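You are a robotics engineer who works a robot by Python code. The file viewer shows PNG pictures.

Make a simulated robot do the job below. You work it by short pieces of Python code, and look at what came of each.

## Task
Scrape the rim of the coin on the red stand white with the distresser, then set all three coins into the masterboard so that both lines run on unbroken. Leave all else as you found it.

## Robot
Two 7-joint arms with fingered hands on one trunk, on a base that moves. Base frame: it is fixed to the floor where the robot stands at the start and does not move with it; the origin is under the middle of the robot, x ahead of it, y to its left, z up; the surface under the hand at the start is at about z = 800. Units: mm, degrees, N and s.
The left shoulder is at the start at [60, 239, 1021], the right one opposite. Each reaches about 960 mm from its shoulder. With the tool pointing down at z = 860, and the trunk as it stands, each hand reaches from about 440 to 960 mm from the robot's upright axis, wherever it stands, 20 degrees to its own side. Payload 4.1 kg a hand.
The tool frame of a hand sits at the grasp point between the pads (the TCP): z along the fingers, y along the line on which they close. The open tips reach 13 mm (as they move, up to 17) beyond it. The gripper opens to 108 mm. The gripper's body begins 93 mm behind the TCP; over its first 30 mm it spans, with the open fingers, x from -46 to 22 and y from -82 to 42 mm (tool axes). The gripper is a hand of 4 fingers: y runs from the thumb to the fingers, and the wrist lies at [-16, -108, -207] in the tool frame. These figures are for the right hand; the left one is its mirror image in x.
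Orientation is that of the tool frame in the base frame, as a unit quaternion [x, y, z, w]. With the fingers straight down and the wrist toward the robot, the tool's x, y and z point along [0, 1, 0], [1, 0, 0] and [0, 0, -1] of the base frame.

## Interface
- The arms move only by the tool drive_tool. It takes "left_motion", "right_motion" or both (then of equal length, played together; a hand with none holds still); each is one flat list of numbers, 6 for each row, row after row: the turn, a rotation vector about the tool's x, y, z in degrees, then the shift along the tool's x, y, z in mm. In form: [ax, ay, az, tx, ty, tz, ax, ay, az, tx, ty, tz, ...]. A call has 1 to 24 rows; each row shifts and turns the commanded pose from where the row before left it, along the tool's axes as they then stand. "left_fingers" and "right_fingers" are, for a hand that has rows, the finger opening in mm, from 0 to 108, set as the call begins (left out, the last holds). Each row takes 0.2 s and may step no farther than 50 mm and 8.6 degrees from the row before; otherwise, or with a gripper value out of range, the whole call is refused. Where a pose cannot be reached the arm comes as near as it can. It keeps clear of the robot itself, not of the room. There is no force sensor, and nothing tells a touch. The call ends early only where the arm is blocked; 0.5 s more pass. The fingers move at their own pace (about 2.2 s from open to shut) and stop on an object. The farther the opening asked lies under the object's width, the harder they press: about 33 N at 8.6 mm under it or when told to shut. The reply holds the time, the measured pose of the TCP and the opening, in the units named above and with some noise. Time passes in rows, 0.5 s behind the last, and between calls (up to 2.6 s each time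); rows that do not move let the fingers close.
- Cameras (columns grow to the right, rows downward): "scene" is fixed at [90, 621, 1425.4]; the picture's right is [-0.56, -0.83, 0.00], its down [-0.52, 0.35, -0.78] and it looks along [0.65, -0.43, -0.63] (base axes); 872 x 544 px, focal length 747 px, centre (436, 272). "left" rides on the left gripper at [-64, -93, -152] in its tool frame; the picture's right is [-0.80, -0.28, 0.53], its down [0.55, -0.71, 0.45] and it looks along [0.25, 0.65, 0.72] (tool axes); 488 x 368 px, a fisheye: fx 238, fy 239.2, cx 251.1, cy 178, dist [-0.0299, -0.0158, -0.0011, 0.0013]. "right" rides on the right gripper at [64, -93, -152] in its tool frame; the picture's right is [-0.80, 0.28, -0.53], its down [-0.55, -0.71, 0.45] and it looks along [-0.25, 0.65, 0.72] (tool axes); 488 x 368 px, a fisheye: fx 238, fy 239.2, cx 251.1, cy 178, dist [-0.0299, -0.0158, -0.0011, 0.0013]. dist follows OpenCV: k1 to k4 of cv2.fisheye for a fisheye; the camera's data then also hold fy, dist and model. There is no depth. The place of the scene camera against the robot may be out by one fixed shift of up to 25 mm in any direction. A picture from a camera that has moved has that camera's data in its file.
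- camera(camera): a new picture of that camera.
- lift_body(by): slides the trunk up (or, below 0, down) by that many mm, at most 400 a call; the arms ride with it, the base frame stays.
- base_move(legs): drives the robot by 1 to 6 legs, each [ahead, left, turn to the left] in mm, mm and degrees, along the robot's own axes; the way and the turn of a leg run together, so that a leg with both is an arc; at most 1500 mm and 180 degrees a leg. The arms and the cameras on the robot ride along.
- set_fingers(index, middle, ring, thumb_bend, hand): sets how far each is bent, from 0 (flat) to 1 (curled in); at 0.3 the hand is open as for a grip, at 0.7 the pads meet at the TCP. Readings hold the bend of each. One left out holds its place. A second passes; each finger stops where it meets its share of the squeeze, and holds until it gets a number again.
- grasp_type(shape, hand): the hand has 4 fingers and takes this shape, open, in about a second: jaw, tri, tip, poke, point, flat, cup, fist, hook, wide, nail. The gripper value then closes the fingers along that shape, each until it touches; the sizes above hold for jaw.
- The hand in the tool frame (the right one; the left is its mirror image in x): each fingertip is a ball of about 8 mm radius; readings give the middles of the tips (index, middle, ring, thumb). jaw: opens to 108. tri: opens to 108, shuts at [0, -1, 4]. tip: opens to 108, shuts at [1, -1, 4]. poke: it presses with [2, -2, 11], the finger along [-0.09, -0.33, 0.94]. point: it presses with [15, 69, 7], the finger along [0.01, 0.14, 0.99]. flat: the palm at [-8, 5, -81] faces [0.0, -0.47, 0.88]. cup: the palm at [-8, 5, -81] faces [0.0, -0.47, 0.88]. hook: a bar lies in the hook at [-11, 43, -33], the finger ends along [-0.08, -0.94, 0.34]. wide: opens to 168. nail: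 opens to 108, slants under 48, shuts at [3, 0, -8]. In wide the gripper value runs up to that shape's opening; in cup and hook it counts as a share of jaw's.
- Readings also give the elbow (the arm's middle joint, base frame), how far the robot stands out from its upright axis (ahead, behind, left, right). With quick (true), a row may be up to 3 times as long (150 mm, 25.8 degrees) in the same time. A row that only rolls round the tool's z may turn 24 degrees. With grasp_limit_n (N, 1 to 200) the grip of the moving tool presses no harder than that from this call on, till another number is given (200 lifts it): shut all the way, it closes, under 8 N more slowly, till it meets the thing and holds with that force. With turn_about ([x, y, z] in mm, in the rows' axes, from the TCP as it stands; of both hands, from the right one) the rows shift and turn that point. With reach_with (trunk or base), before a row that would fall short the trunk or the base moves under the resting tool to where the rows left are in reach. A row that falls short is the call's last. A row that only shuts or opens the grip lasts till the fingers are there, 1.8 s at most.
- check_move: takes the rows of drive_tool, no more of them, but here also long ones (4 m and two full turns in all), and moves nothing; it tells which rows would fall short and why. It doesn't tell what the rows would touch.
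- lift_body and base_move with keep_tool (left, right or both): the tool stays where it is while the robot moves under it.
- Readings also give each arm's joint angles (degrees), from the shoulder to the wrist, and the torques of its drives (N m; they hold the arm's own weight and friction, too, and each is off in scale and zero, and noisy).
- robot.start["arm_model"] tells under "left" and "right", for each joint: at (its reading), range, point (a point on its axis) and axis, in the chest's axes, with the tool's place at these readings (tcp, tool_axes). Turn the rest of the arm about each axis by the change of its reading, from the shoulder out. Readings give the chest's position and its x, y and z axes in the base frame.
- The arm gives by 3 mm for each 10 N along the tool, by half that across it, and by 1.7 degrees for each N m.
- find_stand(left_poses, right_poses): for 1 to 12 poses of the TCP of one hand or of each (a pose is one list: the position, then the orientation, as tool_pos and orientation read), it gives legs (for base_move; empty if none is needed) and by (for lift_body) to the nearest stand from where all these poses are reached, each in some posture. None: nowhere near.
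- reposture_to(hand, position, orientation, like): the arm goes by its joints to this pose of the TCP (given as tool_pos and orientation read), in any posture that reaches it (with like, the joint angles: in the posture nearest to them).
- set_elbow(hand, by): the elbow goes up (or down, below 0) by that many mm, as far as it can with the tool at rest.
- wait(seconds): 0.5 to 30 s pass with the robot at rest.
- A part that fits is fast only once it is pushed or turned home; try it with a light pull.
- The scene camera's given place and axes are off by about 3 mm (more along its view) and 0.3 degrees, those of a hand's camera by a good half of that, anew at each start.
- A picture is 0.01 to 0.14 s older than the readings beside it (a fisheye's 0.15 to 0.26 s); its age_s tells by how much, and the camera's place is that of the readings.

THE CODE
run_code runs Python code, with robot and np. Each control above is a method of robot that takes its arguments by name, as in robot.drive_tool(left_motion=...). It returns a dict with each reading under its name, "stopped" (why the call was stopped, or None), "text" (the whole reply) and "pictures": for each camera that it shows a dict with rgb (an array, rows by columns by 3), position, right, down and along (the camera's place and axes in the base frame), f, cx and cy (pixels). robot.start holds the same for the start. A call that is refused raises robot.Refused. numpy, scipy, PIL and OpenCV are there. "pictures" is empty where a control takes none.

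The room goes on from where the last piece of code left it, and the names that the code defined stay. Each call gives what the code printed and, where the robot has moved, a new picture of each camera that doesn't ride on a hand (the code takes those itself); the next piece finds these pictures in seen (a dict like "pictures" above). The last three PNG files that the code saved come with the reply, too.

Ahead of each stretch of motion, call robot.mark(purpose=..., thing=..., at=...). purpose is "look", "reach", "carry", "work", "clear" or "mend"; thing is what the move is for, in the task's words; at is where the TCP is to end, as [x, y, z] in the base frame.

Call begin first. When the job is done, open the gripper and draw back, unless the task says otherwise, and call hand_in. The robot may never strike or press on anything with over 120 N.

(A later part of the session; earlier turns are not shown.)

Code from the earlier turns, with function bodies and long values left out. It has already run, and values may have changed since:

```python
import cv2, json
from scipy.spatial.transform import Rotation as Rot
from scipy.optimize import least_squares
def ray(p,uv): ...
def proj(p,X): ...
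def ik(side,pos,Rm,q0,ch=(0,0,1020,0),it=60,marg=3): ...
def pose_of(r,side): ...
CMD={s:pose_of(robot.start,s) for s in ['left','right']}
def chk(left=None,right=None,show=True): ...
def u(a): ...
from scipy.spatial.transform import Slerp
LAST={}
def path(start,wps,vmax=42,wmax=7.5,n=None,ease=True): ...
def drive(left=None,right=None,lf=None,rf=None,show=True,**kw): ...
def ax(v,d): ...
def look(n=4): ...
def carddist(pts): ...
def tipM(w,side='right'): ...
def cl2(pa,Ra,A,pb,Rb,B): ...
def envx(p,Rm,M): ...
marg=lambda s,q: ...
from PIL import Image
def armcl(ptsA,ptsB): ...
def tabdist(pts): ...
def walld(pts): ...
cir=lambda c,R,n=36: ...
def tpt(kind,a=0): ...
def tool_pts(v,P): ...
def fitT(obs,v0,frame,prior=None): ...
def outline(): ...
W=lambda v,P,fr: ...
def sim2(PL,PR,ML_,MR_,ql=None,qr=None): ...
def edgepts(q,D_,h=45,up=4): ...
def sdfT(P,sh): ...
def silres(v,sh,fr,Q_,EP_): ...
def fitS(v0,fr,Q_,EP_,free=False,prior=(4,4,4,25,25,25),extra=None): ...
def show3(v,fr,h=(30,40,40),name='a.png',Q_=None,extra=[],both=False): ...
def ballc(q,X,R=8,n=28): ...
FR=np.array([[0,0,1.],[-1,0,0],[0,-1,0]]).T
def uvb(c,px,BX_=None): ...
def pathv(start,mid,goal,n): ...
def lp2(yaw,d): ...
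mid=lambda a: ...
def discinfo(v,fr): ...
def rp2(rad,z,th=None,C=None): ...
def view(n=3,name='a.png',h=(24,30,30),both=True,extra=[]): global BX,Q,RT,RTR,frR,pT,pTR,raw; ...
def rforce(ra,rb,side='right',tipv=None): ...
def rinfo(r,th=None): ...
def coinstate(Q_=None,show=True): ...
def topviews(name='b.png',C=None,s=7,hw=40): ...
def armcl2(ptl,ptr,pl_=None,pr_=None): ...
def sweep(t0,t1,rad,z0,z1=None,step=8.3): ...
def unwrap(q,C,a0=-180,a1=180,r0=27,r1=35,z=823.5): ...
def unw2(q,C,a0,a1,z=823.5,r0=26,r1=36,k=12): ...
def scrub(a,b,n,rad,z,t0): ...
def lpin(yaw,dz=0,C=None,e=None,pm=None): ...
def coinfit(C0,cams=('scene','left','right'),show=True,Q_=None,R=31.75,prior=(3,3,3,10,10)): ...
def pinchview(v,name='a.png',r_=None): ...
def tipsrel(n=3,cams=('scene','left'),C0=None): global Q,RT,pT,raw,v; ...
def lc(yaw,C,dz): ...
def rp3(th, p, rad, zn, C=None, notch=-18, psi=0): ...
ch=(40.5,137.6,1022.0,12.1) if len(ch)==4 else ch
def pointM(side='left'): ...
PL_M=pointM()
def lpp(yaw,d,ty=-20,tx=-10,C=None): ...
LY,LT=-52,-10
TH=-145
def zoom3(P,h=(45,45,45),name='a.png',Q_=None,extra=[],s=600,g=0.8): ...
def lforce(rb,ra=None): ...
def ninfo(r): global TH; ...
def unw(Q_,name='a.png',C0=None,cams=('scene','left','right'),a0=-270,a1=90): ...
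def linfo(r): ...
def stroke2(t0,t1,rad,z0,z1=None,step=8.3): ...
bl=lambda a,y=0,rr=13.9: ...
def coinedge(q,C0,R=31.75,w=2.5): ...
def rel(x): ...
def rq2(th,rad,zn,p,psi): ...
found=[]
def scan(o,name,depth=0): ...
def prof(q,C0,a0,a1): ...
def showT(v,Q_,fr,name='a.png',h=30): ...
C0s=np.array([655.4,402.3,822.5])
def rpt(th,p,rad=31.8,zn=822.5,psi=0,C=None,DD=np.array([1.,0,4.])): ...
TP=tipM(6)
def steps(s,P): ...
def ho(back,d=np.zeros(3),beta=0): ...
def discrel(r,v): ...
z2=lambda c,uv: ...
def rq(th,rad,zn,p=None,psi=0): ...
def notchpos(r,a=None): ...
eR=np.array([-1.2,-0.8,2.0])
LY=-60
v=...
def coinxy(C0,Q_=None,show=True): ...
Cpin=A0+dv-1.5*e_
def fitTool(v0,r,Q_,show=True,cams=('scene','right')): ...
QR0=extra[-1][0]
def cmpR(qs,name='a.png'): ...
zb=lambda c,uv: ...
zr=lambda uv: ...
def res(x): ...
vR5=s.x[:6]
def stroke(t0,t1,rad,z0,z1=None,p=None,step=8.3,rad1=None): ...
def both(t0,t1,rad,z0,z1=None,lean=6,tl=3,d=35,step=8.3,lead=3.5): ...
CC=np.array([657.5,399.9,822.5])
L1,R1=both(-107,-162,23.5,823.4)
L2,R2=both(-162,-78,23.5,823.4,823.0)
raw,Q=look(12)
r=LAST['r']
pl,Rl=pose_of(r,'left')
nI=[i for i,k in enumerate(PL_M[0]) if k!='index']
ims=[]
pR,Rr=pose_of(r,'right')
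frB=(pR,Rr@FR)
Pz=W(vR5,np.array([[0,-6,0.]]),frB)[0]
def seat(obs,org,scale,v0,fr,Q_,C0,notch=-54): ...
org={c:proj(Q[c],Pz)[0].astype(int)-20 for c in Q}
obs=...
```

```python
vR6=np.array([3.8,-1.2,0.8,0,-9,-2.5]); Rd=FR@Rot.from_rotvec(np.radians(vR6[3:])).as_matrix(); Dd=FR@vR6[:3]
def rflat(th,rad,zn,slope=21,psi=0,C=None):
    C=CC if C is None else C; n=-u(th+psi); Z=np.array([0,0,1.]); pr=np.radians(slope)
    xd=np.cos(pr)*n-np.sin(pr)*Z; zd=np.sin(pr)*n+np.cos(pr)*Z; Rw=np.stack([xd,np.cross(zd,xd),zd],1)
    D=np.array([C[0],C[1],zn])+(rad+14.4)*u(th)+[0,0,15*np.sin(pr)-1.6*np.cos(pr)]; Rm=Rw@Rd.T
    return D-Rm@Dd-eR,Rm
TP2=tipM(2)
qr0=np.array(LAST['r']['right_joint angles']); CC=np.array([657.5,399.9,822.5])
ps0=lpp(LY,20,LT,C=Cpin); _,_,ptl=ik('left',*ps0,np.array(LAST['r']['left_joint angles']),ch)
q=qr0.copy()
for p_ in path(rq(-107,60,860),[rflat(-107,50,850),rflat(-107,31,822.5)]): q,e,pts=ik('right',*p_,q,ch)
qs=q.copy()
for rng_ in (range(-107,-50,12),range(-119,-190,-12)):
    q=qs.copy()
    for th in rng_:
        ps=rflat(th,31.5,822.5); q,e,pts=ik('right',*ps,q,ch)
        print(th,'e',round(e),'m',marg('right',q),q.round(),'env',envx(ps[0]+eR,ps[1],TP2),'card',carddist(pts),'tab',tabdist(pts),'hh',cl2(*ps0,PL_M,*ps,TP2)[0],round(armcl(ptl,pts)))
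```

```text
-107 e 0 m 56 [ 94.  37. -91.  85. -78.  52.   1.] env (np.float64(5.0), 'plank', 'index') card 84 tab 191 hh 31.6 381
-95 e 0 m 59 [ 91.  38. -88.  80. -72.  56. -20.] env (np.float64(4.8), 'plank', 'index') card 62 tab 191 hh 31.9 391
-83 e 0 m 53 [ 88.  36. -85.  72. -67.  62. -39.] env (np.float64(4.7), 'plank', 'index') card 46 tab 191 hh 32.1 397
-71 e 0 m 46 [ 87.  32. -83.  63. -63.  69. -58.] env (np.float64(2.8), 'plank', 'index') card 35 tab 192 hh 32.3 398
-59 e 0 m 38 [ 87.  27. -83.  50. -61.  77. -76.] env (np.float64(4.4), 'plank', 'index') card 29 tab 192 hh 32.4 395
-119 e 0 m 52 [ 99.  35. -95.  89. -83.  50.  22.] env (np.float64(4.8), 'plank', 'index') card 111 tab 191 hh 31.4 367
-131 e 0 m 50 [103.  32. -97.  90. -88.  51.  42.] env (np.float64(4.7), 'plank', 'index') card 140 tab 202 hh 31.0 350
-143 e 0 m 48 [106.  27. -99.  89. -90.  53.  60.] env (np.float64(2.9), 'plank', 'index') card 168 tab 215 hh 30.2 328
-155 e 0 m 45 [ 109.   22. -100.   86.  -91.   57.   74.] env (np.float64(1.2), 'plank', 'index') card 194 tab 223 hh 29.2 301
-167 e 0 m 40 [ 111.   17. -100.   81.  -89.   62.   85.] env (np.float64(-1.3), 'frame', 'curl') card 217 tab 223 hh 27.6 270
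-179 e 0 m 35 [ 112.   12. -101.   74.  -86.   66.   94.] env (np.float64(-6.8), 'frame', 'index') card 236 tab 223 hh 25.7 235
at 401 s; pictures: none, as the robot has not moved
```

```python
g=rflat(-114,37,823)
P=[rq(-79,28,823.2),rq(-81,35,824),rq(-86,44,832)]
P+=path(P[-1],[(rflat(-108,50,862)[0],Slerp([0,1],Rot.from_matrix([P[-1][1],g[1]]))(0.55).as_matrix()),rflat(-114,48,838),g],n=17)
Lr=[lpp(LY,35-5*k,LT,C=Cpin+(1-k)*(6*u(-78)-3*u(12))) for k in (0.5,1)]
print(steps('right',P)); ql,qr=sim2(Lr,P,PL_M,TP2); chk(Lr+[Lr[-1]]*(len(P)-2),P)
```

```text
(np.float64(7.7), np.float64(17.0))
0 e 0 0 m 33 26 hh 30.8 index thumb env -9.4 table 2.5 coinR card 164 tab 149 wall 104 arms 395
1 e 0 0 m 32 27 hh 39.1 index thumb env -9.9 coinM 7.8 plank card 165 tab 151 wall 102 arms 402
2 e 0 0 m 32 29 hh 50.5 index thumb env -9.9 coinM 17.5 plank card 178 tab 151 wall 102 arms 403
3 e 0 0 m 32 31 hh 51.9 index thumb env -9.9 coinM 20.1 coinR card 181 tab 151 wall 102 arms 402
4 e 0 0 m 32 33 hh 54.6 index thumb env -9.9 coinM 22.9 coinR card 187 tab 151 wall 102 arms 400
5 e 0 0 m 32 35 hh 58.0 index thumb env -9.9 coinM 27.5 coinR card 192 tab 151 wall 102 arms 398
6 e 0 0 m 32 36 hh 61.0 index thumb env -9.9 coinM 32.1 coinR card 195 tab 151 wall 102 arms 396
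7 e 0 0 m 32 37 hh 63.4 index thumb env -9.9 coinM 35.6 coinR card 196 tab 151 wall 102 arms 394
8 e 0 0 m 32 38 hh 65.5 index thumb env -9.9 coinM 38.2 coinR card 195 tab 151 wall 102 arms 393
9 e 0 0 m 32 39 hh 67.2 index thumb env -9.9 coinM 40.1 coinR card 193 tab 151 wall 102 arms 392
10 e 0 0 m 32 41 hh 68.4 index thumb env -9.9 coinM 41.3 coinR card 188 tab 151 wall 102 arms 391
11 e 0 0 m 32 42 hh 69.0 index thumb env -9.9 coinM 40.9 album card 182 tab 151 wall 102 arms 391
12 e 0 0 m 32 43 hh 69.1 index thumb env -9.9 coinM 39.4 album card 175 tab 151 wall 102 arms 391
13 e 0 0 m 32 44 hh 68.7 index thumb env -9.9 coinM 38.5 album card 167 tab 151 wall 102 arms 391
14 e 0 0 m 32 45 hh 67.6 index thumb env -9.9 coinM 36.3 album card 158 tab 151 wall 102 arms 391
15 e 0 0 m 32 46 hh 65.8 index thumb env -9.9 coinM 32.2 album card 148 tab 151 wall 102 arms 392
16 e 0 0 m 32 46 hh 63.2 index thumb env -9.9 coinM 27.7 album card 138 tab 151 wall 102 arms 392
17 e 0 0 m 32 47 hh 59.8 index thumb env -9.9 coinM 23.0 album card 127 tab 151 wall 102 arms 393
18 e 0 0 m 32 47 hh 55.5 index thumb env -9.9 coinM 17.0 album card 120 tab 151 wall 102 arms 392
19 e 0 0 m 32 47 hh 40.7 index thumb env -9.9 coinM 4.8 table card 114 tab 151 wall 102 arms 380
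every row is in reach
left fingertips at the last pose, as now bent (base frame): [[657.0, 401.0, 804.0], [644.0, 493.0, 843.0], [656.0, 504.0, 846.0], [645.0, 440.0, 823.0]]
right fingertips at the last pose, as now bent (base frame): [[637.0, 352.0, 825.0], [606.0, 304.0, 861.0], [587.0, 306.0, 867.0], [638.0, 360.0, 839.0]]
at 401 s; pictures: scene
```

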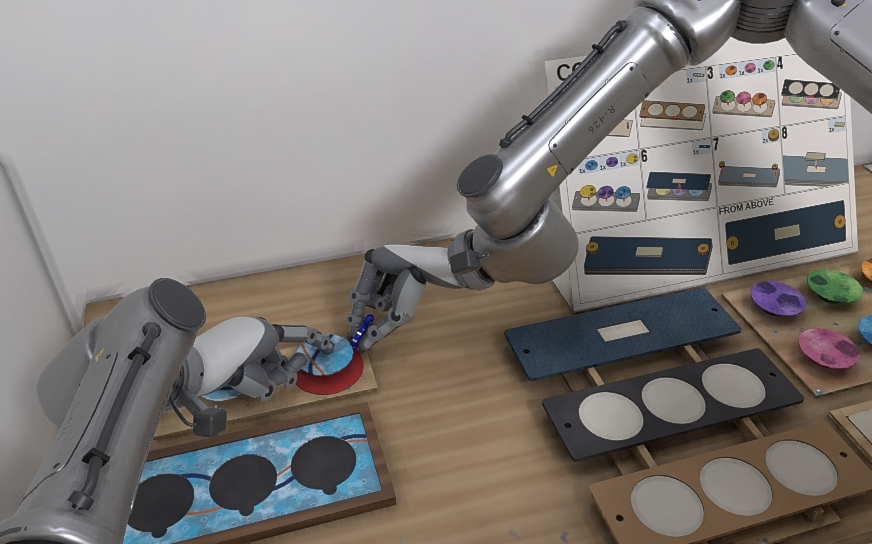

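```python
g=rflat(-114,41,827)
P=P[:3]+path(P[2],[(rflat(-108,50,862)[0],Slerp([0,1],Rot.from_matrix([P[2][1],g[1]]))(0.55).as_matrix()),rflat(-114,48,838),g],n=17)
robot.mark(purpose='work',thing='rim of the coin on the red stand',at=[float(x) for x in g[0]])
r=drive(Lr,P); linfo(r); rRfree=r
raw,Q=look(10); CC=coinxy(CC); print(CC)
pR,Rr=pose_of(r,'right'); frB=(pR,Rr@FR); showT(vR6,Q,frB,h=45); cmpR([QR0,Q['right']],'b.png')
print('nose',W(vR6,np.array([[15,0,1.6]]),frB))
```

```text
t 405.9 stopped None chest [38.4, 135.9, 1024.1]
left [638.2 465.1 803.8] err [ 3.6 -1.4 17.2] rot [-4.  -2.1  0.5] w 0.0 tips [[-15.5, 71.7, -2.3], [10.7, -7.8, -60.4], [27.1, -9.2, -67.2], [-11.1, 34.0, -28.9]] bend [0.24, 0.99, 1.0, 0.99] 
   q [73.3, 66.0, -72.4, 92.0, 135.0, -47.7, -45.7] tau [5.61, 4.89, -3.19, 0.74, -3.54, -3.56, -0.56]
right [631.7 347.6 832.4] err [-2.   0.5  2.3] rot [ 0.1  0.2 -0. ] w 1.7 tips [[2.0, 3.2, 2.9], [-8.5, -1.8, -62.6], [-27.8, -4.4, -70.2], [-0.2, -13.5, 3.4]] bend [0.71, 1.0, 1.0, 0.67] 
   q [101.8, 37.7, -100.0, 90.0, -76.1, 45.7, 12.7] tau [31.14, 5.59, 6.66, -1.66, 0.81, -0.56, -0.14]
   ball [662.2 399.6 826.5] F [ -2.8   0.7 -30.6] bend 0.24 tcp [638.2 465.1 803.8]
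scene [660.4 401.9] {'navy': [-41.1, 6.2, 31.1, 60.8, 96.0, 120.4], 'orange': [30.8, 147.5]}
left [660.5 403.7] {'navy': [-37.3, 65.6, 121.1], 'orange': [29.9, 148.1]}
right [661.9 401.1] {'navy': [-41.8, 106.1, 119.8], 'orange': [31.6, 88.1, 145.7]}
[660.5 401.9 822.5]
nose [[640.1 363.9 827.3]]
at 406 s; pictures: scene, a.png, b.png
```

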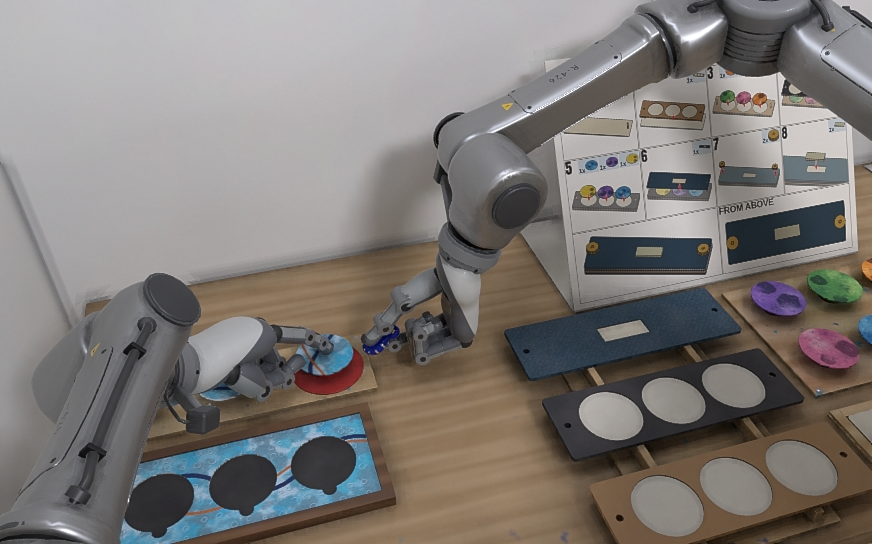

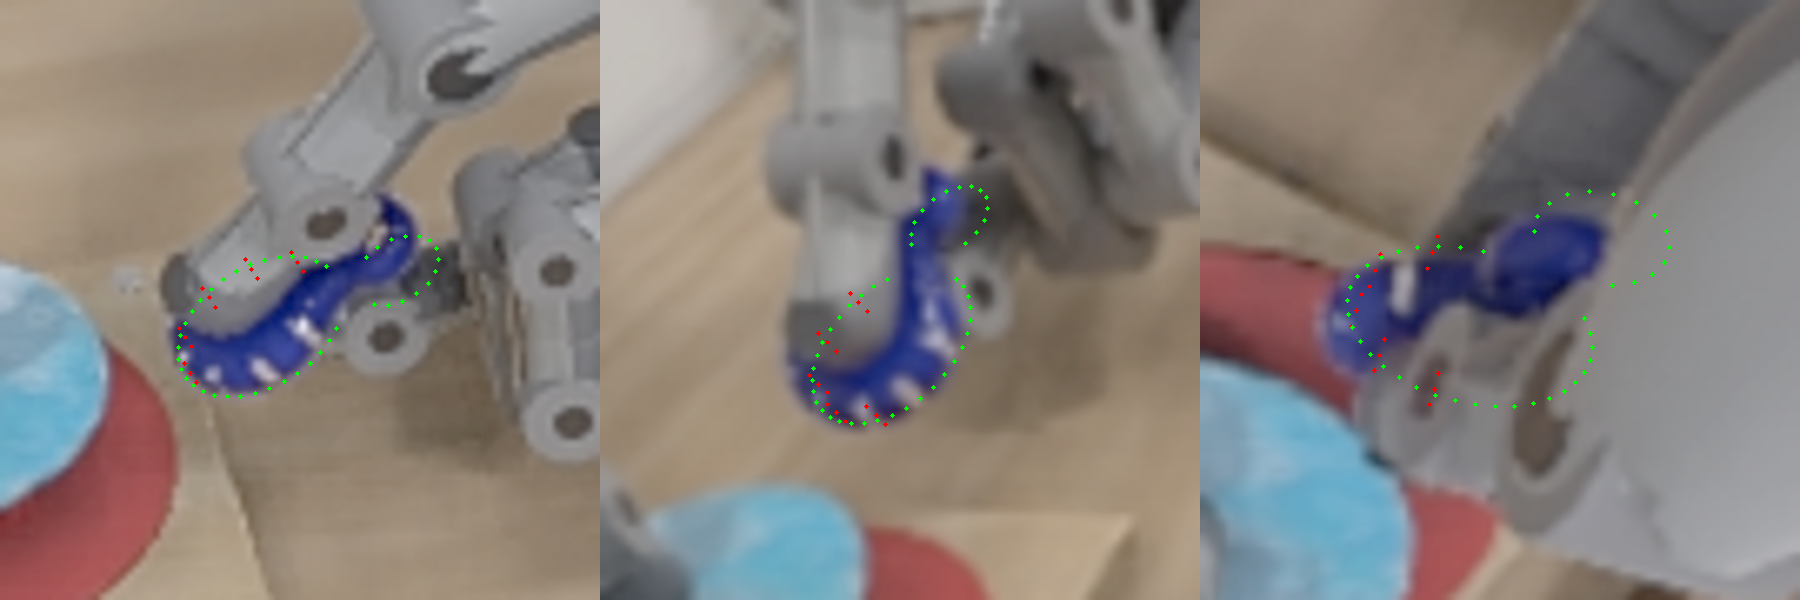

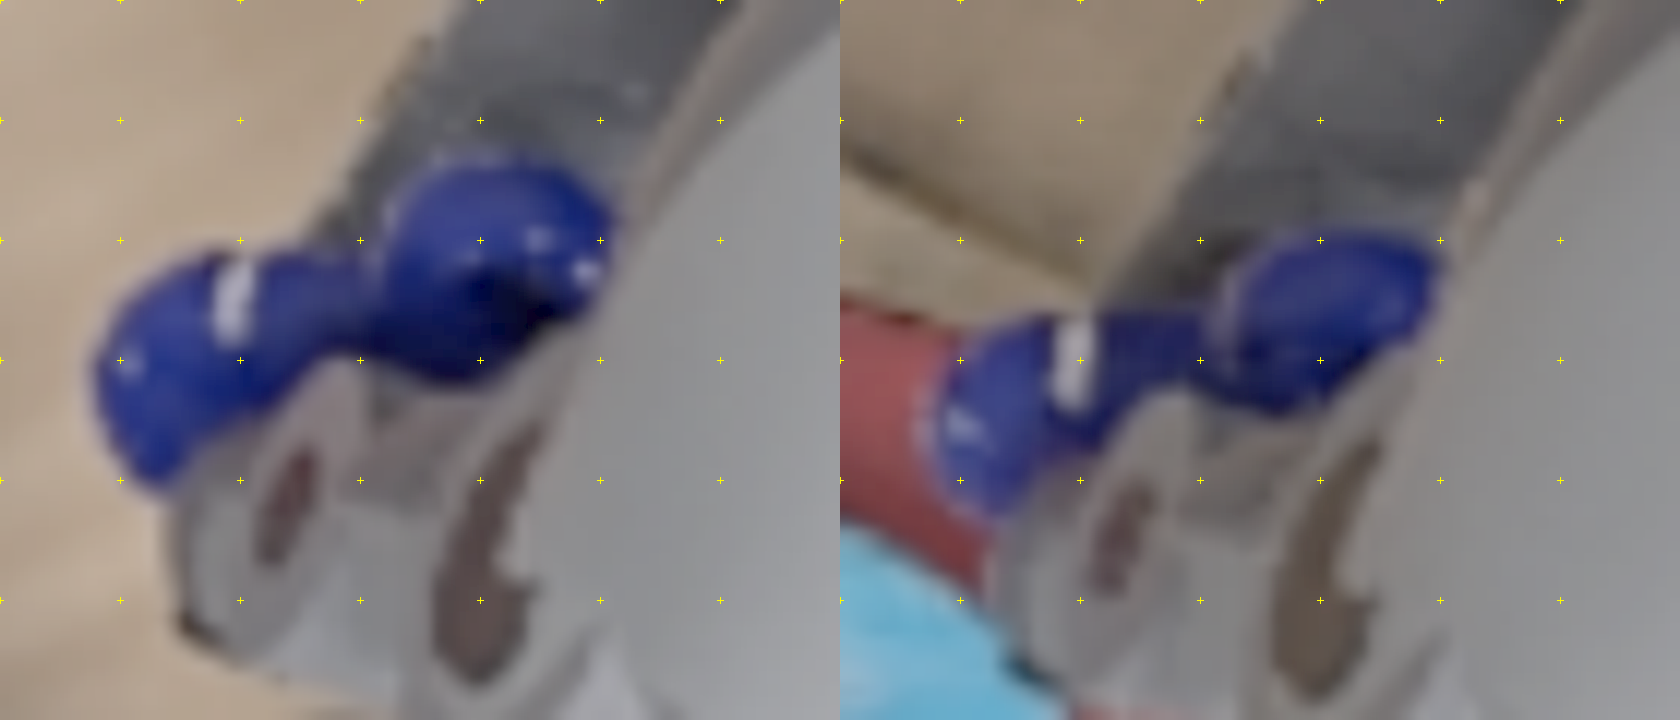

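```python
def fitF(v0,fr,Q_,obs,org,scale,prior=(2,2,3,8,10,8)):
    cs=list(obs); sg={'scene':1.2,'left':2.5,'right':0.8}
    def res(x):
        o=[(proj(Q_[c],W(x[:6],P_[None],fr))[0]+x[6+2*i:8+2*i]-((np.array(uv)+0.5)/scale[c]-0.5+org[c]))/0.5 for i,c in enumerate(cs) for P_,uv in obs[c]]
        o+=[x[6+2*i:8+2*i]/sg[c] for i,c in enumerate(cs)]; o.append((x[:6]-v0)/np.array(prior)); return np.concatenate(o)
    s=least_squares(res,np.r_[v0,np.zeros(2*len(cs))],loss='soft_l1'); print(s.x.round(1),np.sqrt(np.diag(np.linalg.inv(s.jac.T@s.jac)))[:6].round(1),'rms',np.sqrt(np.mean(s.fun**2)).round(2)); return s.x[:6]
Pz=W(vR6,np.array([[-8,0,0.]]),frB)[0]; org={c:proj(Q[c],Pz)[0].astype(int)-45 for c in Q}; org['right']=np.array([215,190])
obs={'scene':[(bl(18,2.3,13.2),(184,357)),(bl(54,1.8,13.3),(213,375)),(bl(90,1.0,13.6),(265,371)),(bl(126,1.0,13.6),(305,329)),(np.array([-24.7,0,1.]),(381,236))],'left':[(bl(18,2.0,13.3),(268,407)),(bl(54,1.2,13.5),(305,390)),(bl(90,0.8,13.6),(338,338))],'right':[(bl(-126,0.3,13.8),(235,365)),(bl(-90,2.0,13.4),(122,428)),(np.array([-24.7,0,0]),(488,312))]}
vR7=fitF(np.array([3.8,-1.5,5,0,0,0.]),frB,Q,obs,org,{'scene':600/90,'left':600/90,'right':12})
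showT(vR7,Q,frB,h=45)
Rd=FR@Rot.from_rotvec(np.radians(vR7[3:])).as_matrix(); Dd=FR@vR7[:3]; eR=np.array([-1.6,0,2.2])
for sl in (22,25,28): ps=rflat(-125,31.5,822.5,sl); print(sl,envx(ps[0]+eR,ps[1],TP2),ps[1][2,2])
```

```text
[ 5.  -2.1  4.5 -3.9 -6.6  5.2  1.1  0.1  0.1  1.  -0.2  0.2] [1.1 0.8 0.9 3.3 1.5 1.7] rms 1.09
22 (np.float64(2.2), 'plank', 'index') -0.4791084693490608
25 (np.float64(3.3), 'plank', 'index') -0.5241645593391456
28 (np.float64(4.4), 'plank', 'index') -0.5677839507063136
at 406 s; pictures: a.png
```

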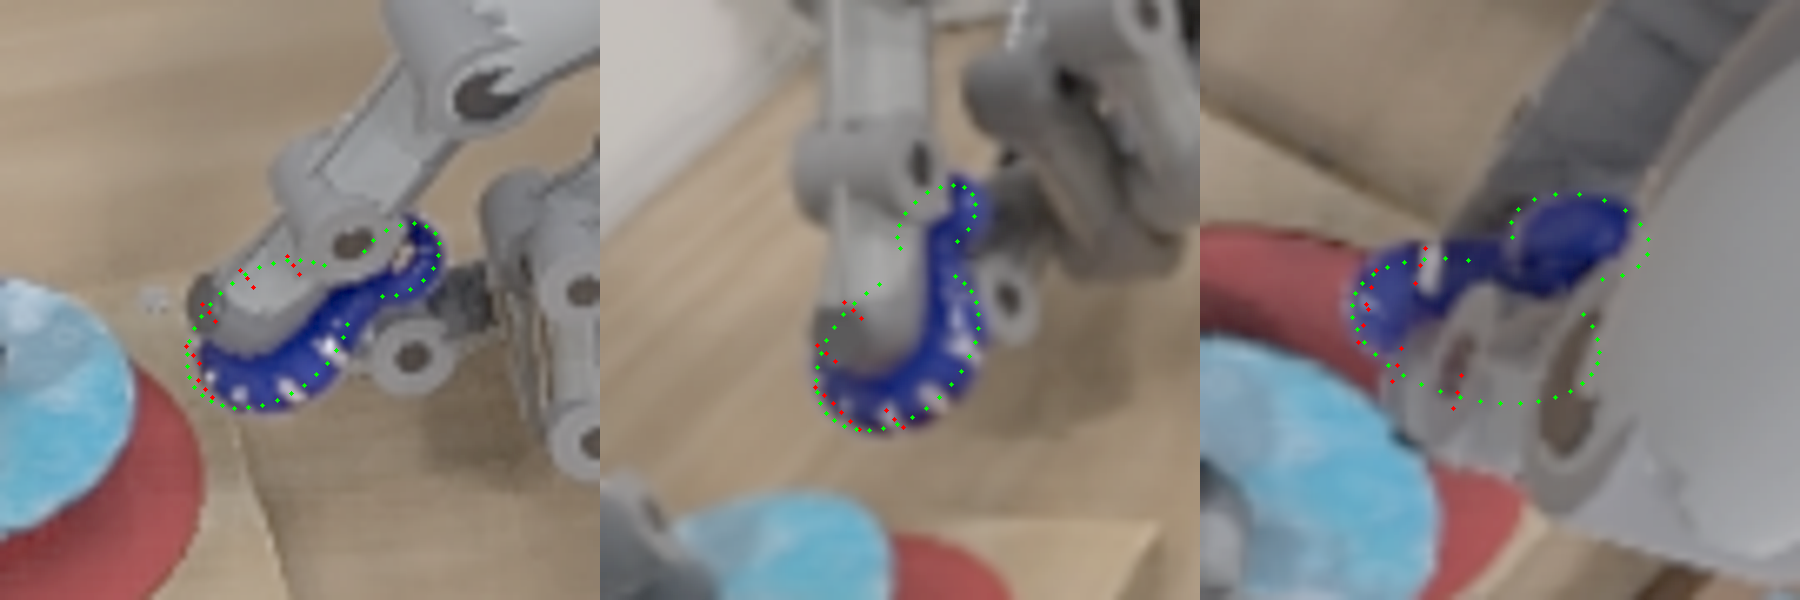

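```python
CC=np.array([660.4,401.9,822.5])
def fstroke(t0,t1,rad,zn,ps0,ps1,step=7):
    n=int(np.ceil(max(abs(t1-t0)/8,abs(t1+ps1-t0-ps0)/step))); return [rflat(t0+(t1-t0)*i/n,rad,zn,24,psi=ps0+(ps1-ps0)*i/n) for i in range(1,n+1)]
P=path(CMD['right'],[rflat(-110,34,823.2,24),rflat(-108,28.5,823,24)],n=4,ease=False)
r=drive(None,P+fstroke(-108,-150,27.5,823,0,0),show=False)
def finfo(r):
    p,Rm=pose_of(r,'right'); D=p+Rm@Dd; d=D-CC; th=np.degrees(np.arctan2(d[1],d[0])); e=p-CMD['right'][0]
    global TH; old=TH; TH=th; F=rforce(rRfree,r,tipv=np.array([2,-5,17.])); TH=old
    print('disc r %.1f th %.1f z %.1f'%(np.hypot(*d[:2]),th,D[2]),'err',np.round([e@u(th),e@u(th+90),e[2]],1),'F',F,'tips',[r['right_fingertips'][i] for i in (0,3)])
finfo(r); linfo(r)
r=drive(None,fstroke(-150,-105,27,822.5,0,-16),show=False); finfo(r)
raw,Q=look(10); zoom3(CC+20*u(-125),(40,40,40),name='b.png')
r=drive(None,fstroke(-105,-155,27,822.5,-16,16)+fstroke(-155,-100,27,822.5,16,-14),show=False); finfo(r); linfo(r)
raw,Q=look(12); print(coinxy(CC))
zoom3(CC+20*u(-125),(40,40,40))
```

```text
disc r 43.3 th -151.4 z 828.8 err [ 2.8 -1.8  3.3] F [ 9.2  1.2 -5.5] tips [[2.0, 3.2, 2.9], [-0.2, -13.5, 3.4]]
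   ball [664.9 398.5 827.1] F [ -2.8   0.7 -29.8] bend 0.24 tcp [639.7 464.3 804.3]
disc r 43.6 th -104.5 z 827.9 err [ 2.6 -1.2  2.9] F [ 7.5  2.9 -3.1] tips [[2.0, 3.2, 2.9], [-0.2, -13.5, 3.4]]
disc r 44.0 th -101.3 z 827.2 err [ 2.9 -2.5  2.2] F [ 3.3  2.1 -0.7] tips [[2.0, 3.2, 2.9], [-0.2, -13.5, 3.4]]
   ball [663.  399.8 828.6] F [ -3.4   1.5 -30.4] bend 0.25 tcp [639.2 464.5 805.6]
scene [660.4 402.3] {'navy': [-41.7, 57.7, 119.9], 'orange': [30.3, 146.9]}
left [661.6 403.8] {'navy': [-36.5, 65.5, 119.7], 'orange': [30.5, 147.2]}
right [662.7 401.7] {'navy': [-107.9, -95.2, -41.8, 106.3, 119.2], 'orange': [-145.5, -108.2, 31.8, 145.4]}
[661.6 402.3 822.5]
at 413 s; pictures: scene, b.png, a.png
```

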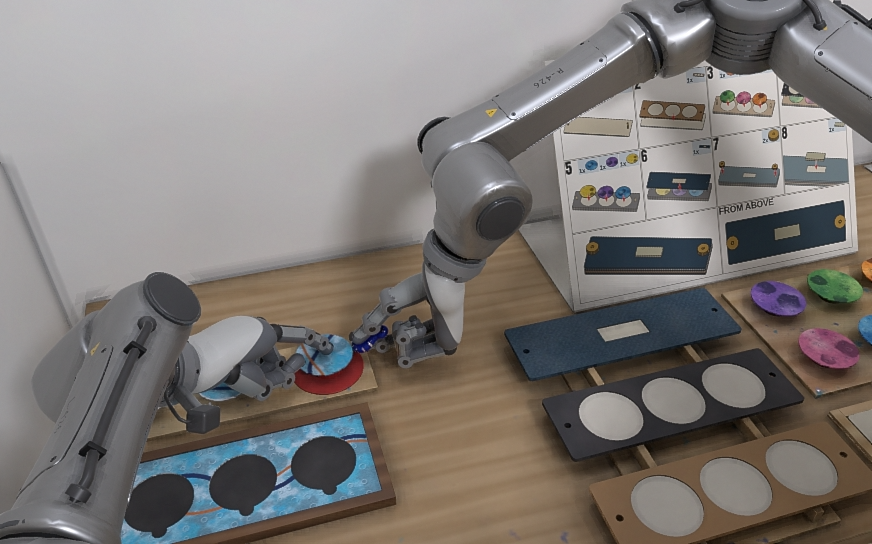

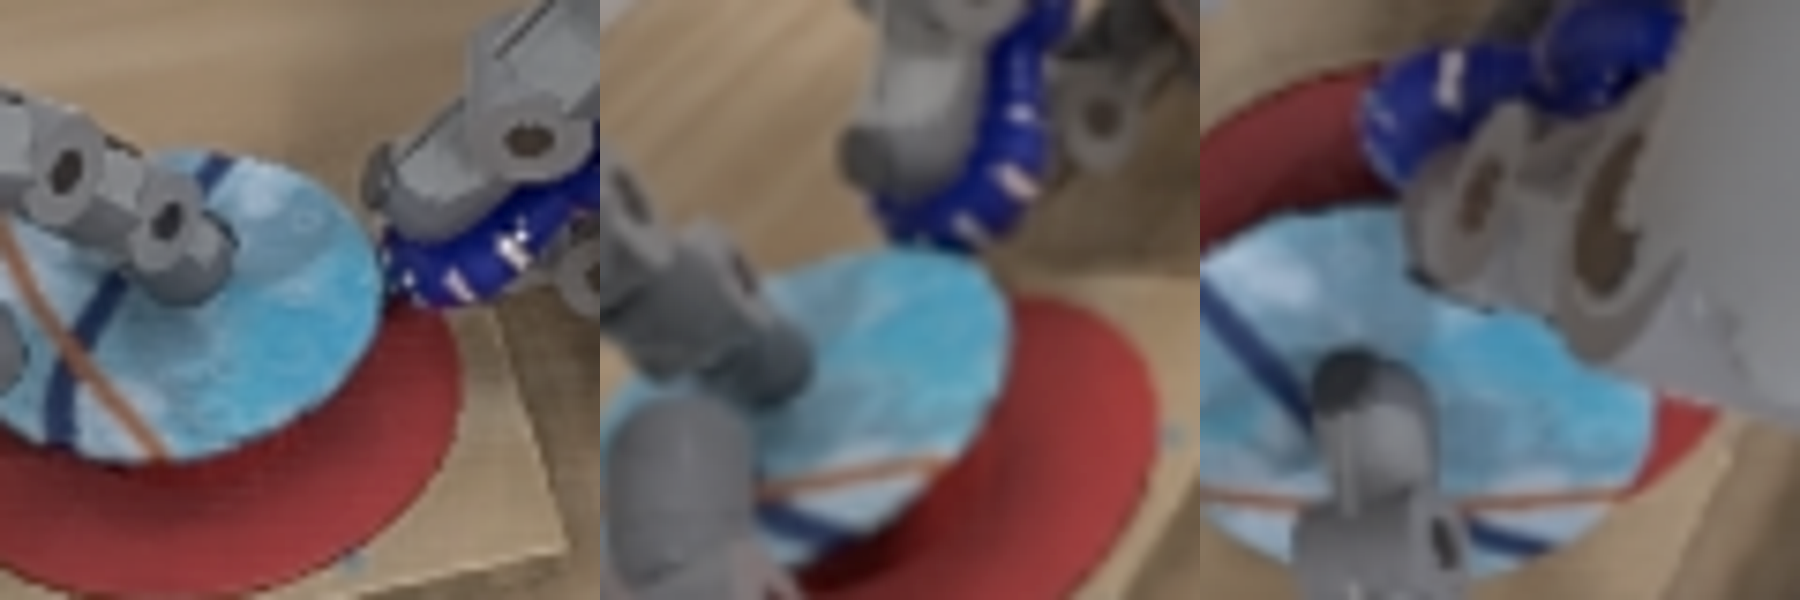

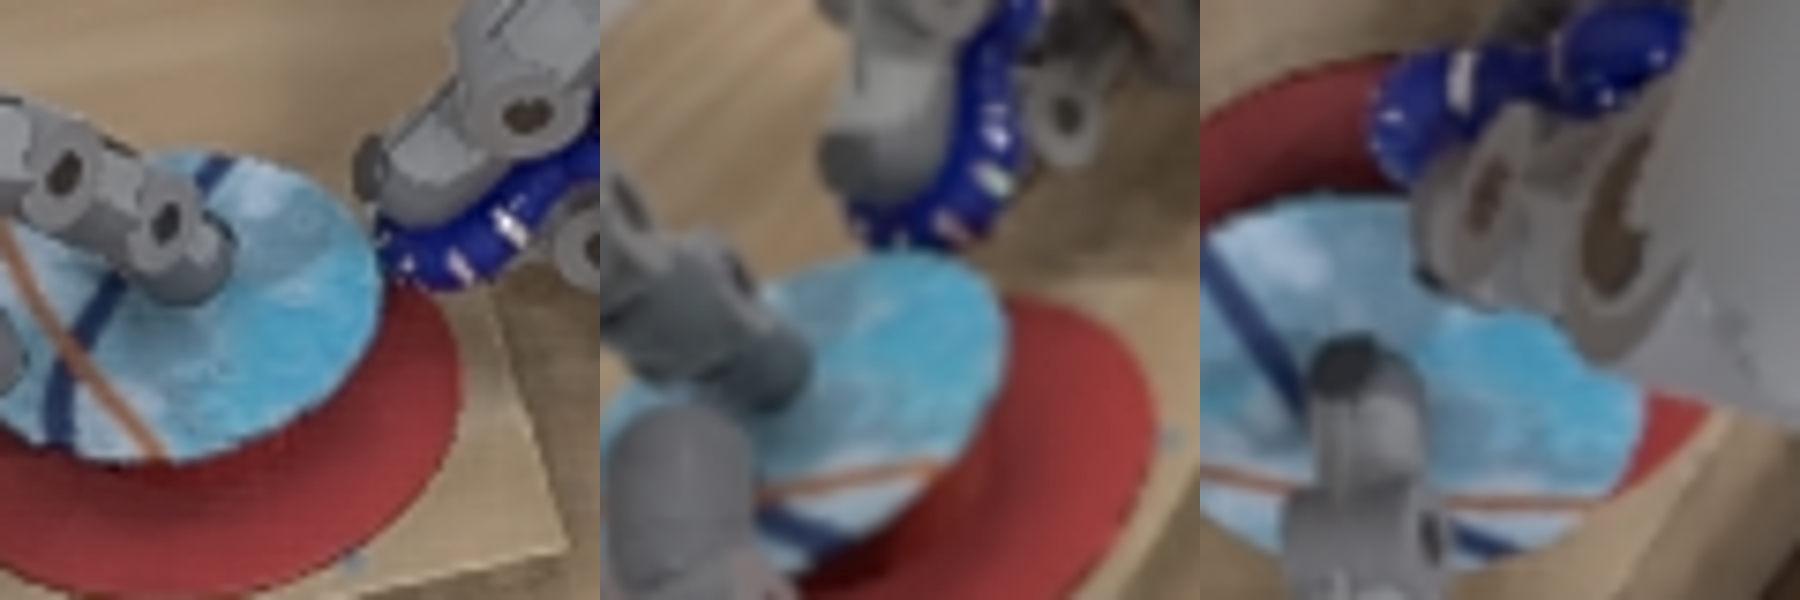

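```python
robot.mark(purpose='clear',thing='coin on the red stand',at=[float(x) for x in lpp(LY,-25,LT,C=Cpin)[0]])
PR=[rflat(-100,33,823,24,psi=-14),rflat(-104,42,827,24,psi=-11),rflat(-110,52,833,25,psi=-7),rflat(-116,58,836,26,psi=-3),rflat(-120,60,837,26)]
r=drive([lpp(LY,d,LT,C=Cpin) for d in (30,27,24,21,18,15,12)],PR,show=False); linfo(r); print(r['left_fingertips'][0])
raw,Q=look(6); CC=coinxy([657,403]); print(CC)
```

```text
ball [657.2 405.1 828.2] F [ -3.5   5.8 -16.1] bend 0.31 tcp [637.9 464.3 813.8]
[-15.1, 62.1, 1.5]
scene [654.  409.1] {'navy': [-42.6, 2.3, 24.0, 118.3], 'orange': [146.0]}
left [654.6 409.6] {'navy': [-45.8, 10.2, 104.0, 120.2], 'orange': [146.9]}
right [655.1 406.4] {'navy': [-43.1, 56.3, 93.8, 116.0], 'orange': [31.7, 74.9, 142.1]}
[654.6 409.1 822.5]
at 415 s; pictures: scene
```

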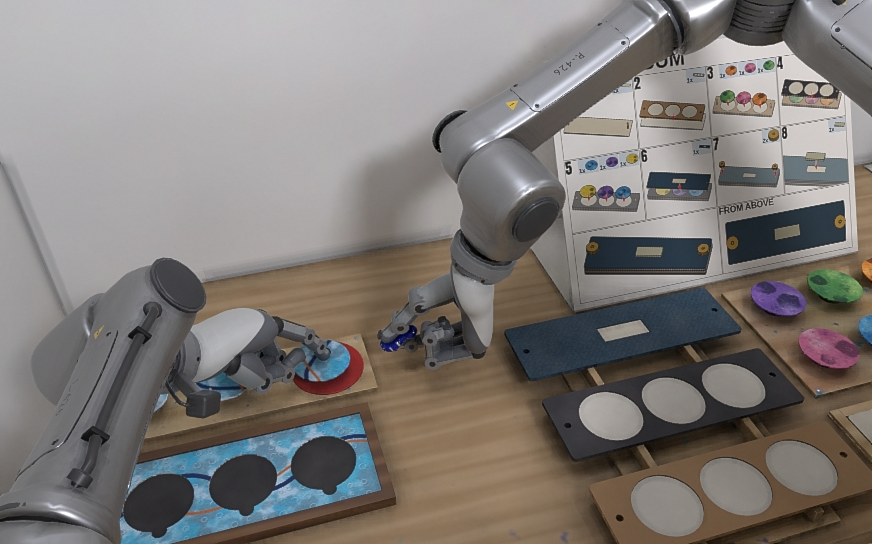

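```python
fw=u(LY)
r=drive([lpp(LY,12,LT,C=Cpin+fw*k) for k in (1.5,3.5,5)],None,grasp_limit_n=1,show=False); linfo(r); print(r['left_fingertips'][0])
raw,Q=look(6); CC=coinxy(CC); print(CC)
```

```text
ball [658.6 404.6 828.7] F [ -0.2  -1.4 -17.9] bend 0.33 tcp [638.5 461.7 815.2]
[-13.2, 60.6, 1.9]
scene [654.1 409. ] {'navy': [-43.9, -1.8, 17.3, 118.2], 'orange': [145.9]}
left [656.3 409.6] {'navy': [-49.2, 118.7], 'orange': [146.0]}
right [655.  407.9] {'navy': [-43.0, 91.3, 118.1], 'orange': [30.5, 71.0, 144.4]}
[655.  409.  822.5]
at 416 s; pictures: scene
```

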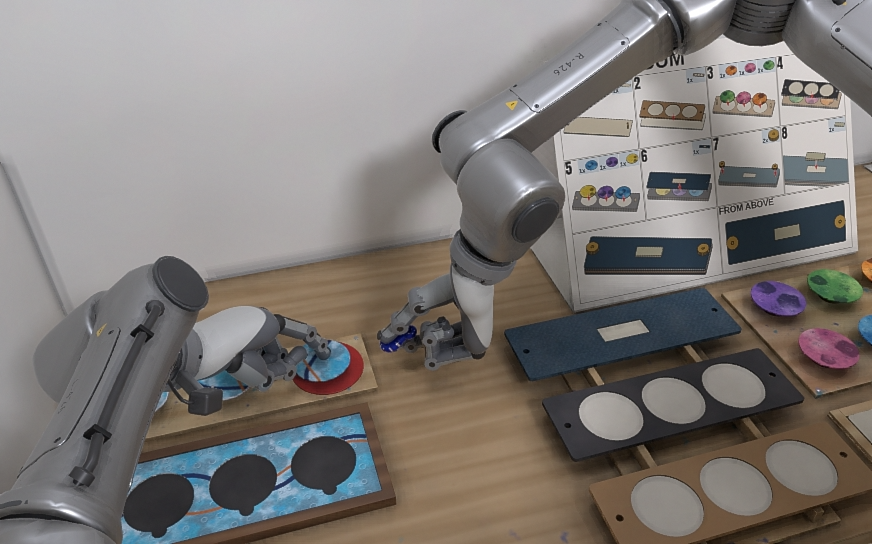

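```python
r=drive([lpp(LY,d,LT,C=Cpin+fw*k) for d,k in ((9,6),(6,7),(3,7.5))],None,show=False); linfo(r); print(r['left_fingertips'][0])
raw,Q=look(6); CC=coinxy(CC,show=False); print(CC)
```

```text
ball [658.7 403.  829.3] F [ 0.9 -1.3 -5.1] bend 0.33 tcp [638.8 460.5 817.3]
[-13.2, 60.6, 1.9]
[660.5 398.6 822.5]
at 418 s; pictures: scene
```

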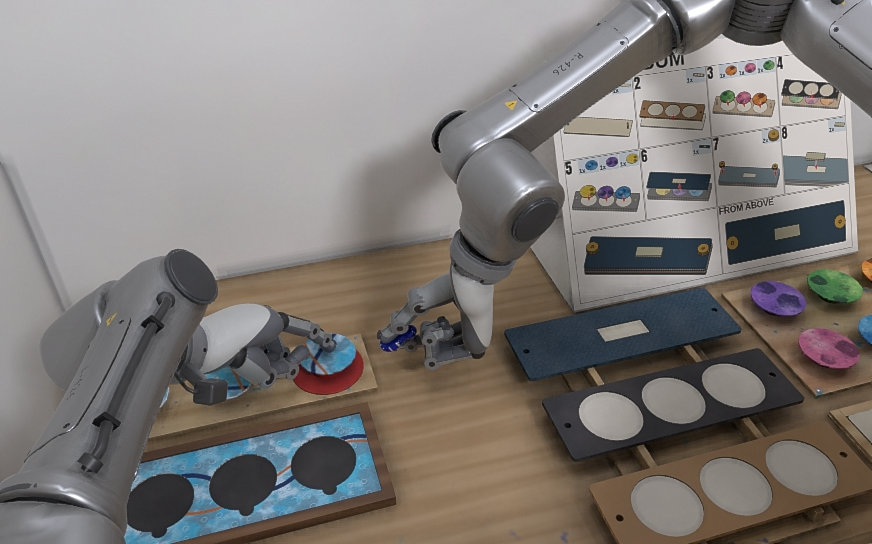

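```python
P=[lpp(LY,d,LT,C=Cpin+fw*k) for d,k in ((1,5),(-2,4),(-7,4),(-16,4))]
g=lc(-60,CC,34); P+=path(P[-1],[g],n=5)
print(steps('left',P)); ql,qr=sim2(P[3:],[CMD['right']],PL_M,TP2); print(cl2(*g,tipM(108,'left'),*CMD['right'],TP2),envx(*g,tipM(108,'left')))
for yaw in (-60,-50,-40):
    ps=lc(yaw,C0s,2.5); q,e,pts=ik('left',*ps,ql,ch)
    print(yaw,e.round(),walld(pts),'flat',[cl2(*ps,tipM(62,'left'),*rflat(t,31.5,825,26,C=C0s),TP2) for t in (-100,-120,-150)],'\n    sq',[cl2(*ps,tipM(62,'left'),*rp3(t,56,31,825,C=C0s,notch=-54),TP2) for t in (-100,-120,-135)])
```

```text
(np.float64(4.1), np.float64(23.5))
0 e 0 0 m 32 42 hh 53.4 index thumb env 15.6 coinR 14.6 album card 159 tab 197 wall 104 arms 370
1 e 0 0 m 34 42 hh 48.4 index thumb env 17.2 coinR 14.6 album card 159 tab 203 wall 109 arms 358
2 e 0 0 m 38 42 hh 40.0 index thumb env 20.6 coinR 14.6 album card 159 tab 216 wall 116 arms 334
3 e 0 0 m 44 42 hh 35.1 index thumb env 28.7 coinR 14.6 album card 159 tab 233 wall 124 arms 302
4 e 0 0 m 43 42 hh 36.2 index thumb env 40.7 coinR 14.6 album card 159 tab 244 wall 131 arms 278
5 e 0 0 m 42 42 hh 38.3 index thumb env 47.2 coinR 14.6 album card 159 tab 250 wall 134 arms 267
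(np.float64(48.9), 'index', 'thumb') (np.float64(34.9), 'coinR', 'thumb')
-60 0.0 131 flat [(np.float64(8.3), 'index', 'thumb'), (np.float64(23.4), 'index', 'thumb'), (np.float64(35.8), 'curl', 'thumb')] 
    sq [(np.float64(3.3), 'index', 'index'), (np.float64(18.1), 'index', 'index'), (np.float64(11.4), 'cam', 'cam')]
-50 0.0 132 flat [(np.float64(16.2), 'index', 'thumb'), (np.float64(29.6), 'index', 'thumb'), (np.float64(21.5), 'cam', 'wrist')] 
    sq [(np.float64(10.4), 'index', 'index'), (np.float64(22.1), 'cam', 'cam'), (np.float64(-8.8), 'cam', 'cam')]
-40 0.0 135 flat [(np.float64(23.6), 'index', 'thumb'), (np.float64(35.5), 'index', 'thumb'), (np.float64(-0.0), 'cam', 'wrist')] 
    sq [(np.float64(18.2), 'index', 'index'), (np.float64(1.1), 'cam', 'cam'), (np.float64(-26.5), 'cam', 'cam')]
at 418 s; pictures: none, as the robot has not moved
```

```python
LYp=-56
P=[lpp(LY,d,LT,C=Cpin+fw*k) for d,k in ((1,5),(-2,4),(-7,4),(-16,4))]
g=lc(LYp,CC,34); P+=path(P[-1],[g],n=5)
robot.mark(purpose='reach',thing='coin on the red stand',at=[float(x) for x in lc(LYp,CC,0)[0]])
r=drive(P,None,show=False)
r=robot.grasp_type(shape='tip',hand='left'); LAST['r']=r
raw,Q=look(6); CC=coinxy(CC); print(CC)
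r=drive([lc(LYp,CC,z) for z in (32,26,18,12,9)],None,lf=74,grasp_limit_n=4)
tipsrel(6,cams=('scene','left','right')); pinchview(v)
```

```text
scene [659.4 398.6] {'navy': [-41.3, 31.6, 44.2, 87.9, 120.8], 'orange': [43.6, 147.4]}
left [660.7 397.9] {'navy': [-40.9, 21.3, 93.4, 104.0, 120.5], 'orange': [94.5, 147.4]}
right [659.8 395.7] {'navy': [-41.3, 120.2], 'orange': [31.9, 146.3]}
[659.8 397.9 822.5]
t 423.1 stopped None chest [41.3, 137.2, 1023.4]
left [657.9 397.4 835.5] err [-0.3  1.4  0.4] rot [-0.2 -0.  -0. ] w 72.8 tips [[-0.2, 43.8, 3.4], [10.0, -3.2, -51.2], [27.2, -7.7, -59.6], [5.1, -45.9, 3.3]] bend [0.43, 0.93, 0.95, 0.42] 
   q [91.6, 61.7, -89.7, 105.1, 108.5, -38.2, -13.4] tau [23.9, 6.92, 12.34, -2.15, -0.64, 0.63, 0.15]
coin top centre [659.6 398.5 823.4] tilt [-0.1 -1.1] n [75, 69, 84] med 0.3
coin in left frame [ 2.3 -0.3 13.6] TCP cam [657.7 397.3 836. ] read [657.9 397.4 835.5]
index above mid-plane: cam 10.8 read 10.4 radial 45.3
thumb above mid-plane: cam 9.7 read 9.1 radial 46.8
at 423 s; pictures: scene, a.png
```

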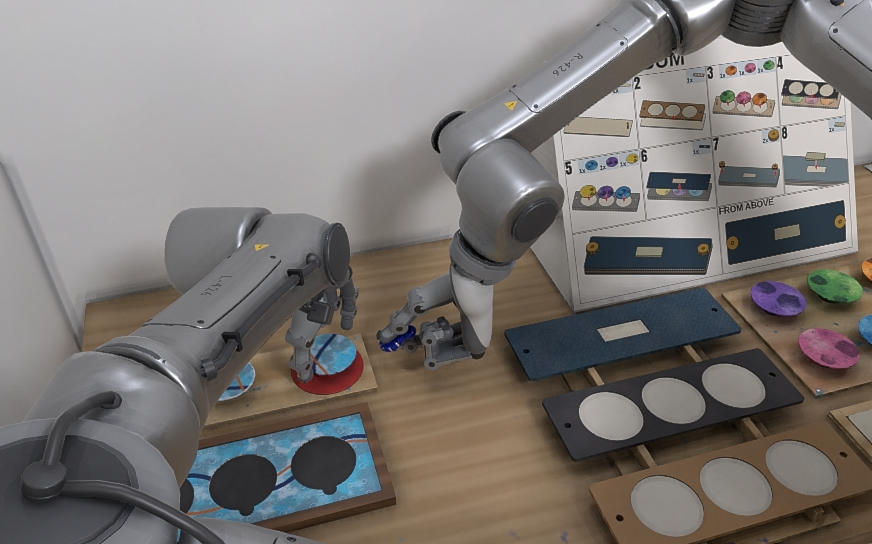

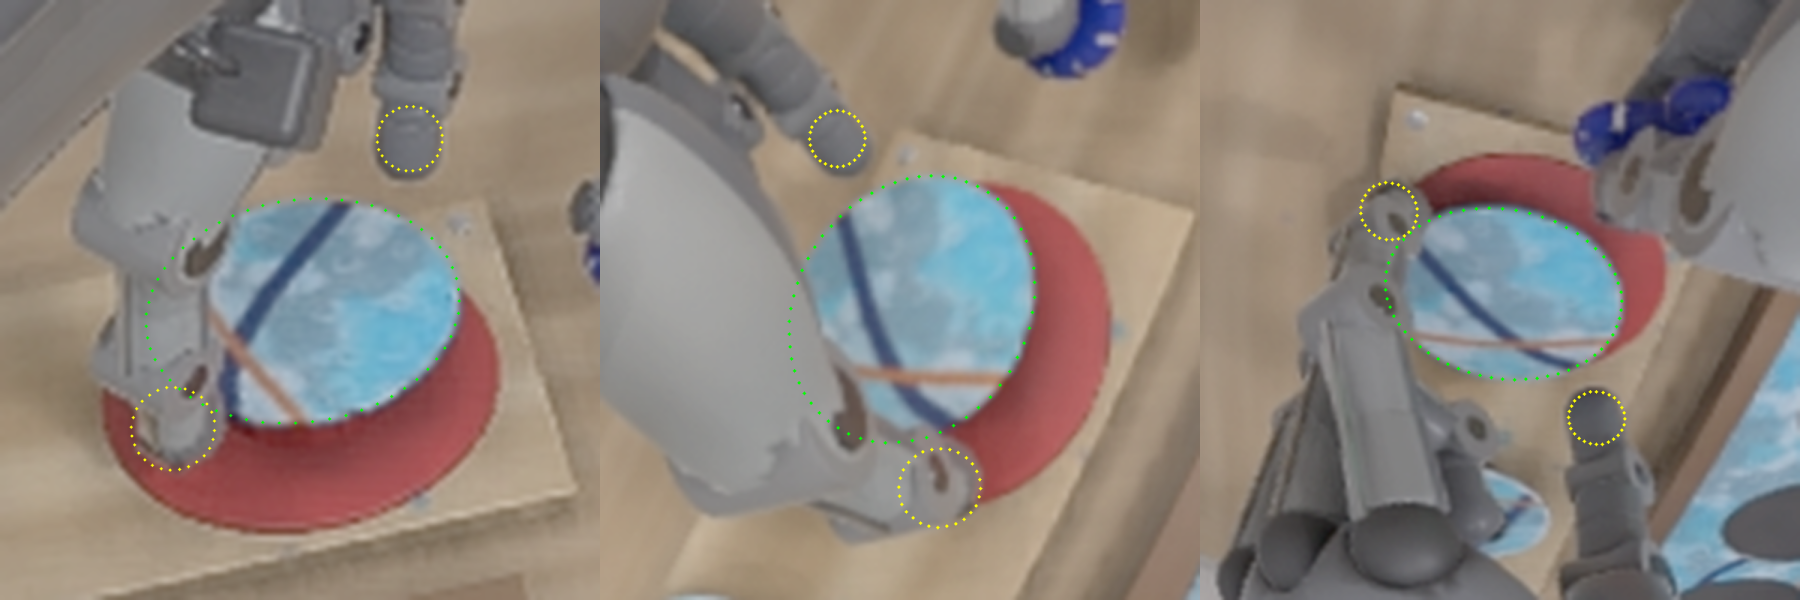

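```python
r=drive([lc(LYp,CC,z) for z in (5,1.5,-0.4)],None,show=False)
tipsrel(5,cams=('scene','left','right'))
```

```text
coin top centre [659.5 398.5 823.4] tilt [ 0.6 -1. ] n [67, 62, 88] med 0.22
coin in left frame [ 3.1 -1.4  3.9] TCP cam [657.7 395.7 826.4] read [657.8 395.8 826.4]
index above mid-plane: cam 1.5 read 1.7 radial 46.3
thumb above mid-plane: cam -0.3 read -0.5 radial 44.5
at 424 s; pictures: scene
```

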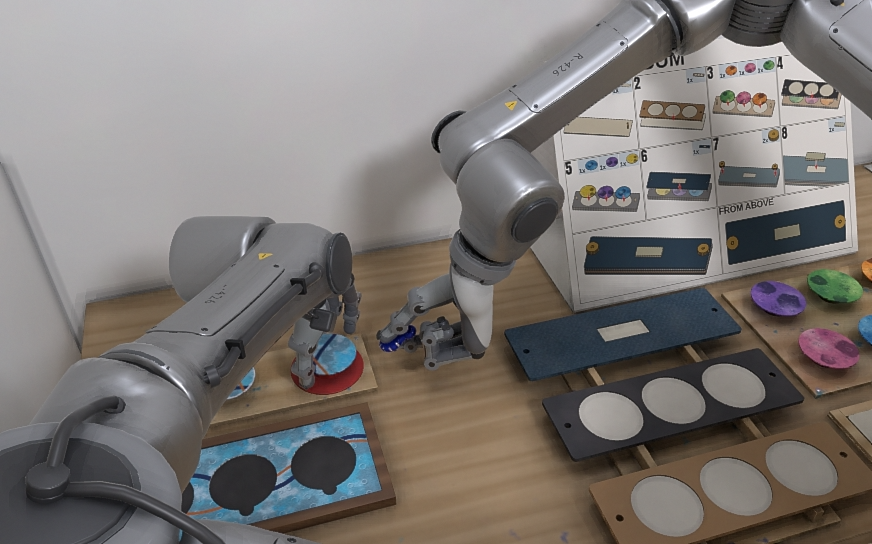

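```python
p0,R0_=CMD['left']; p1=p0+R0_@np.array([1.2,-0.3,0.2])
r=drive([(p1,R0_)]*2,None,lf=55,grasp_limit_n=4)
r=robot.wait(seconds=0.5); LAST['r']=r; print(r['left_gripper_width'],r['left_fingertips'])
tipsrel(5,cams=('scene','left','right')); pinchview(v)
```

```text
t 425.1 stopped None chest [41.3, 137.1, 1023.4]
left [658.9 397.1 825.5] err [-0.1  0.2 -0. ] rot [-0.2 -0.  -0. ] w 63.3 tips [[-0.1, 36.2, 4.1], [9.4, -3.7, -53.6], [26.6, -6.5, -62.0], [3.5, -39.6, 3.3]] bend [0.49, 0.95, 0.96, 0.43] 
   q [90.7, 61.2, -89.9, 104.8, 107.8, -37.6, -13.5] tau [23.68, 7.14, 11.86, -1.99, -0.59, 0.56, 0.03]
63.3 [[-0.1, 36.2, 4.1], [9.2, -4.0, -59.3], [26.9, -6.4, -66.9], [3.5, -39.6, 3.3]]
coin top centre [659.2 399.1 823.2] tilt [ 0.  -0.7] n [70, 66, 85] med 0.21
coin in left frame [ 1.  -1.2  4.1] TCP cam [659.  397.7 826.3] read [658.9 397.1 825.6]
index above mid-plane: cam 0.7 read 0.0 radial 37.4
thumb above mid-plane: cam 0.2 read -0.7 radial 38.5
at 426 s; pictures: scene, a.png
```

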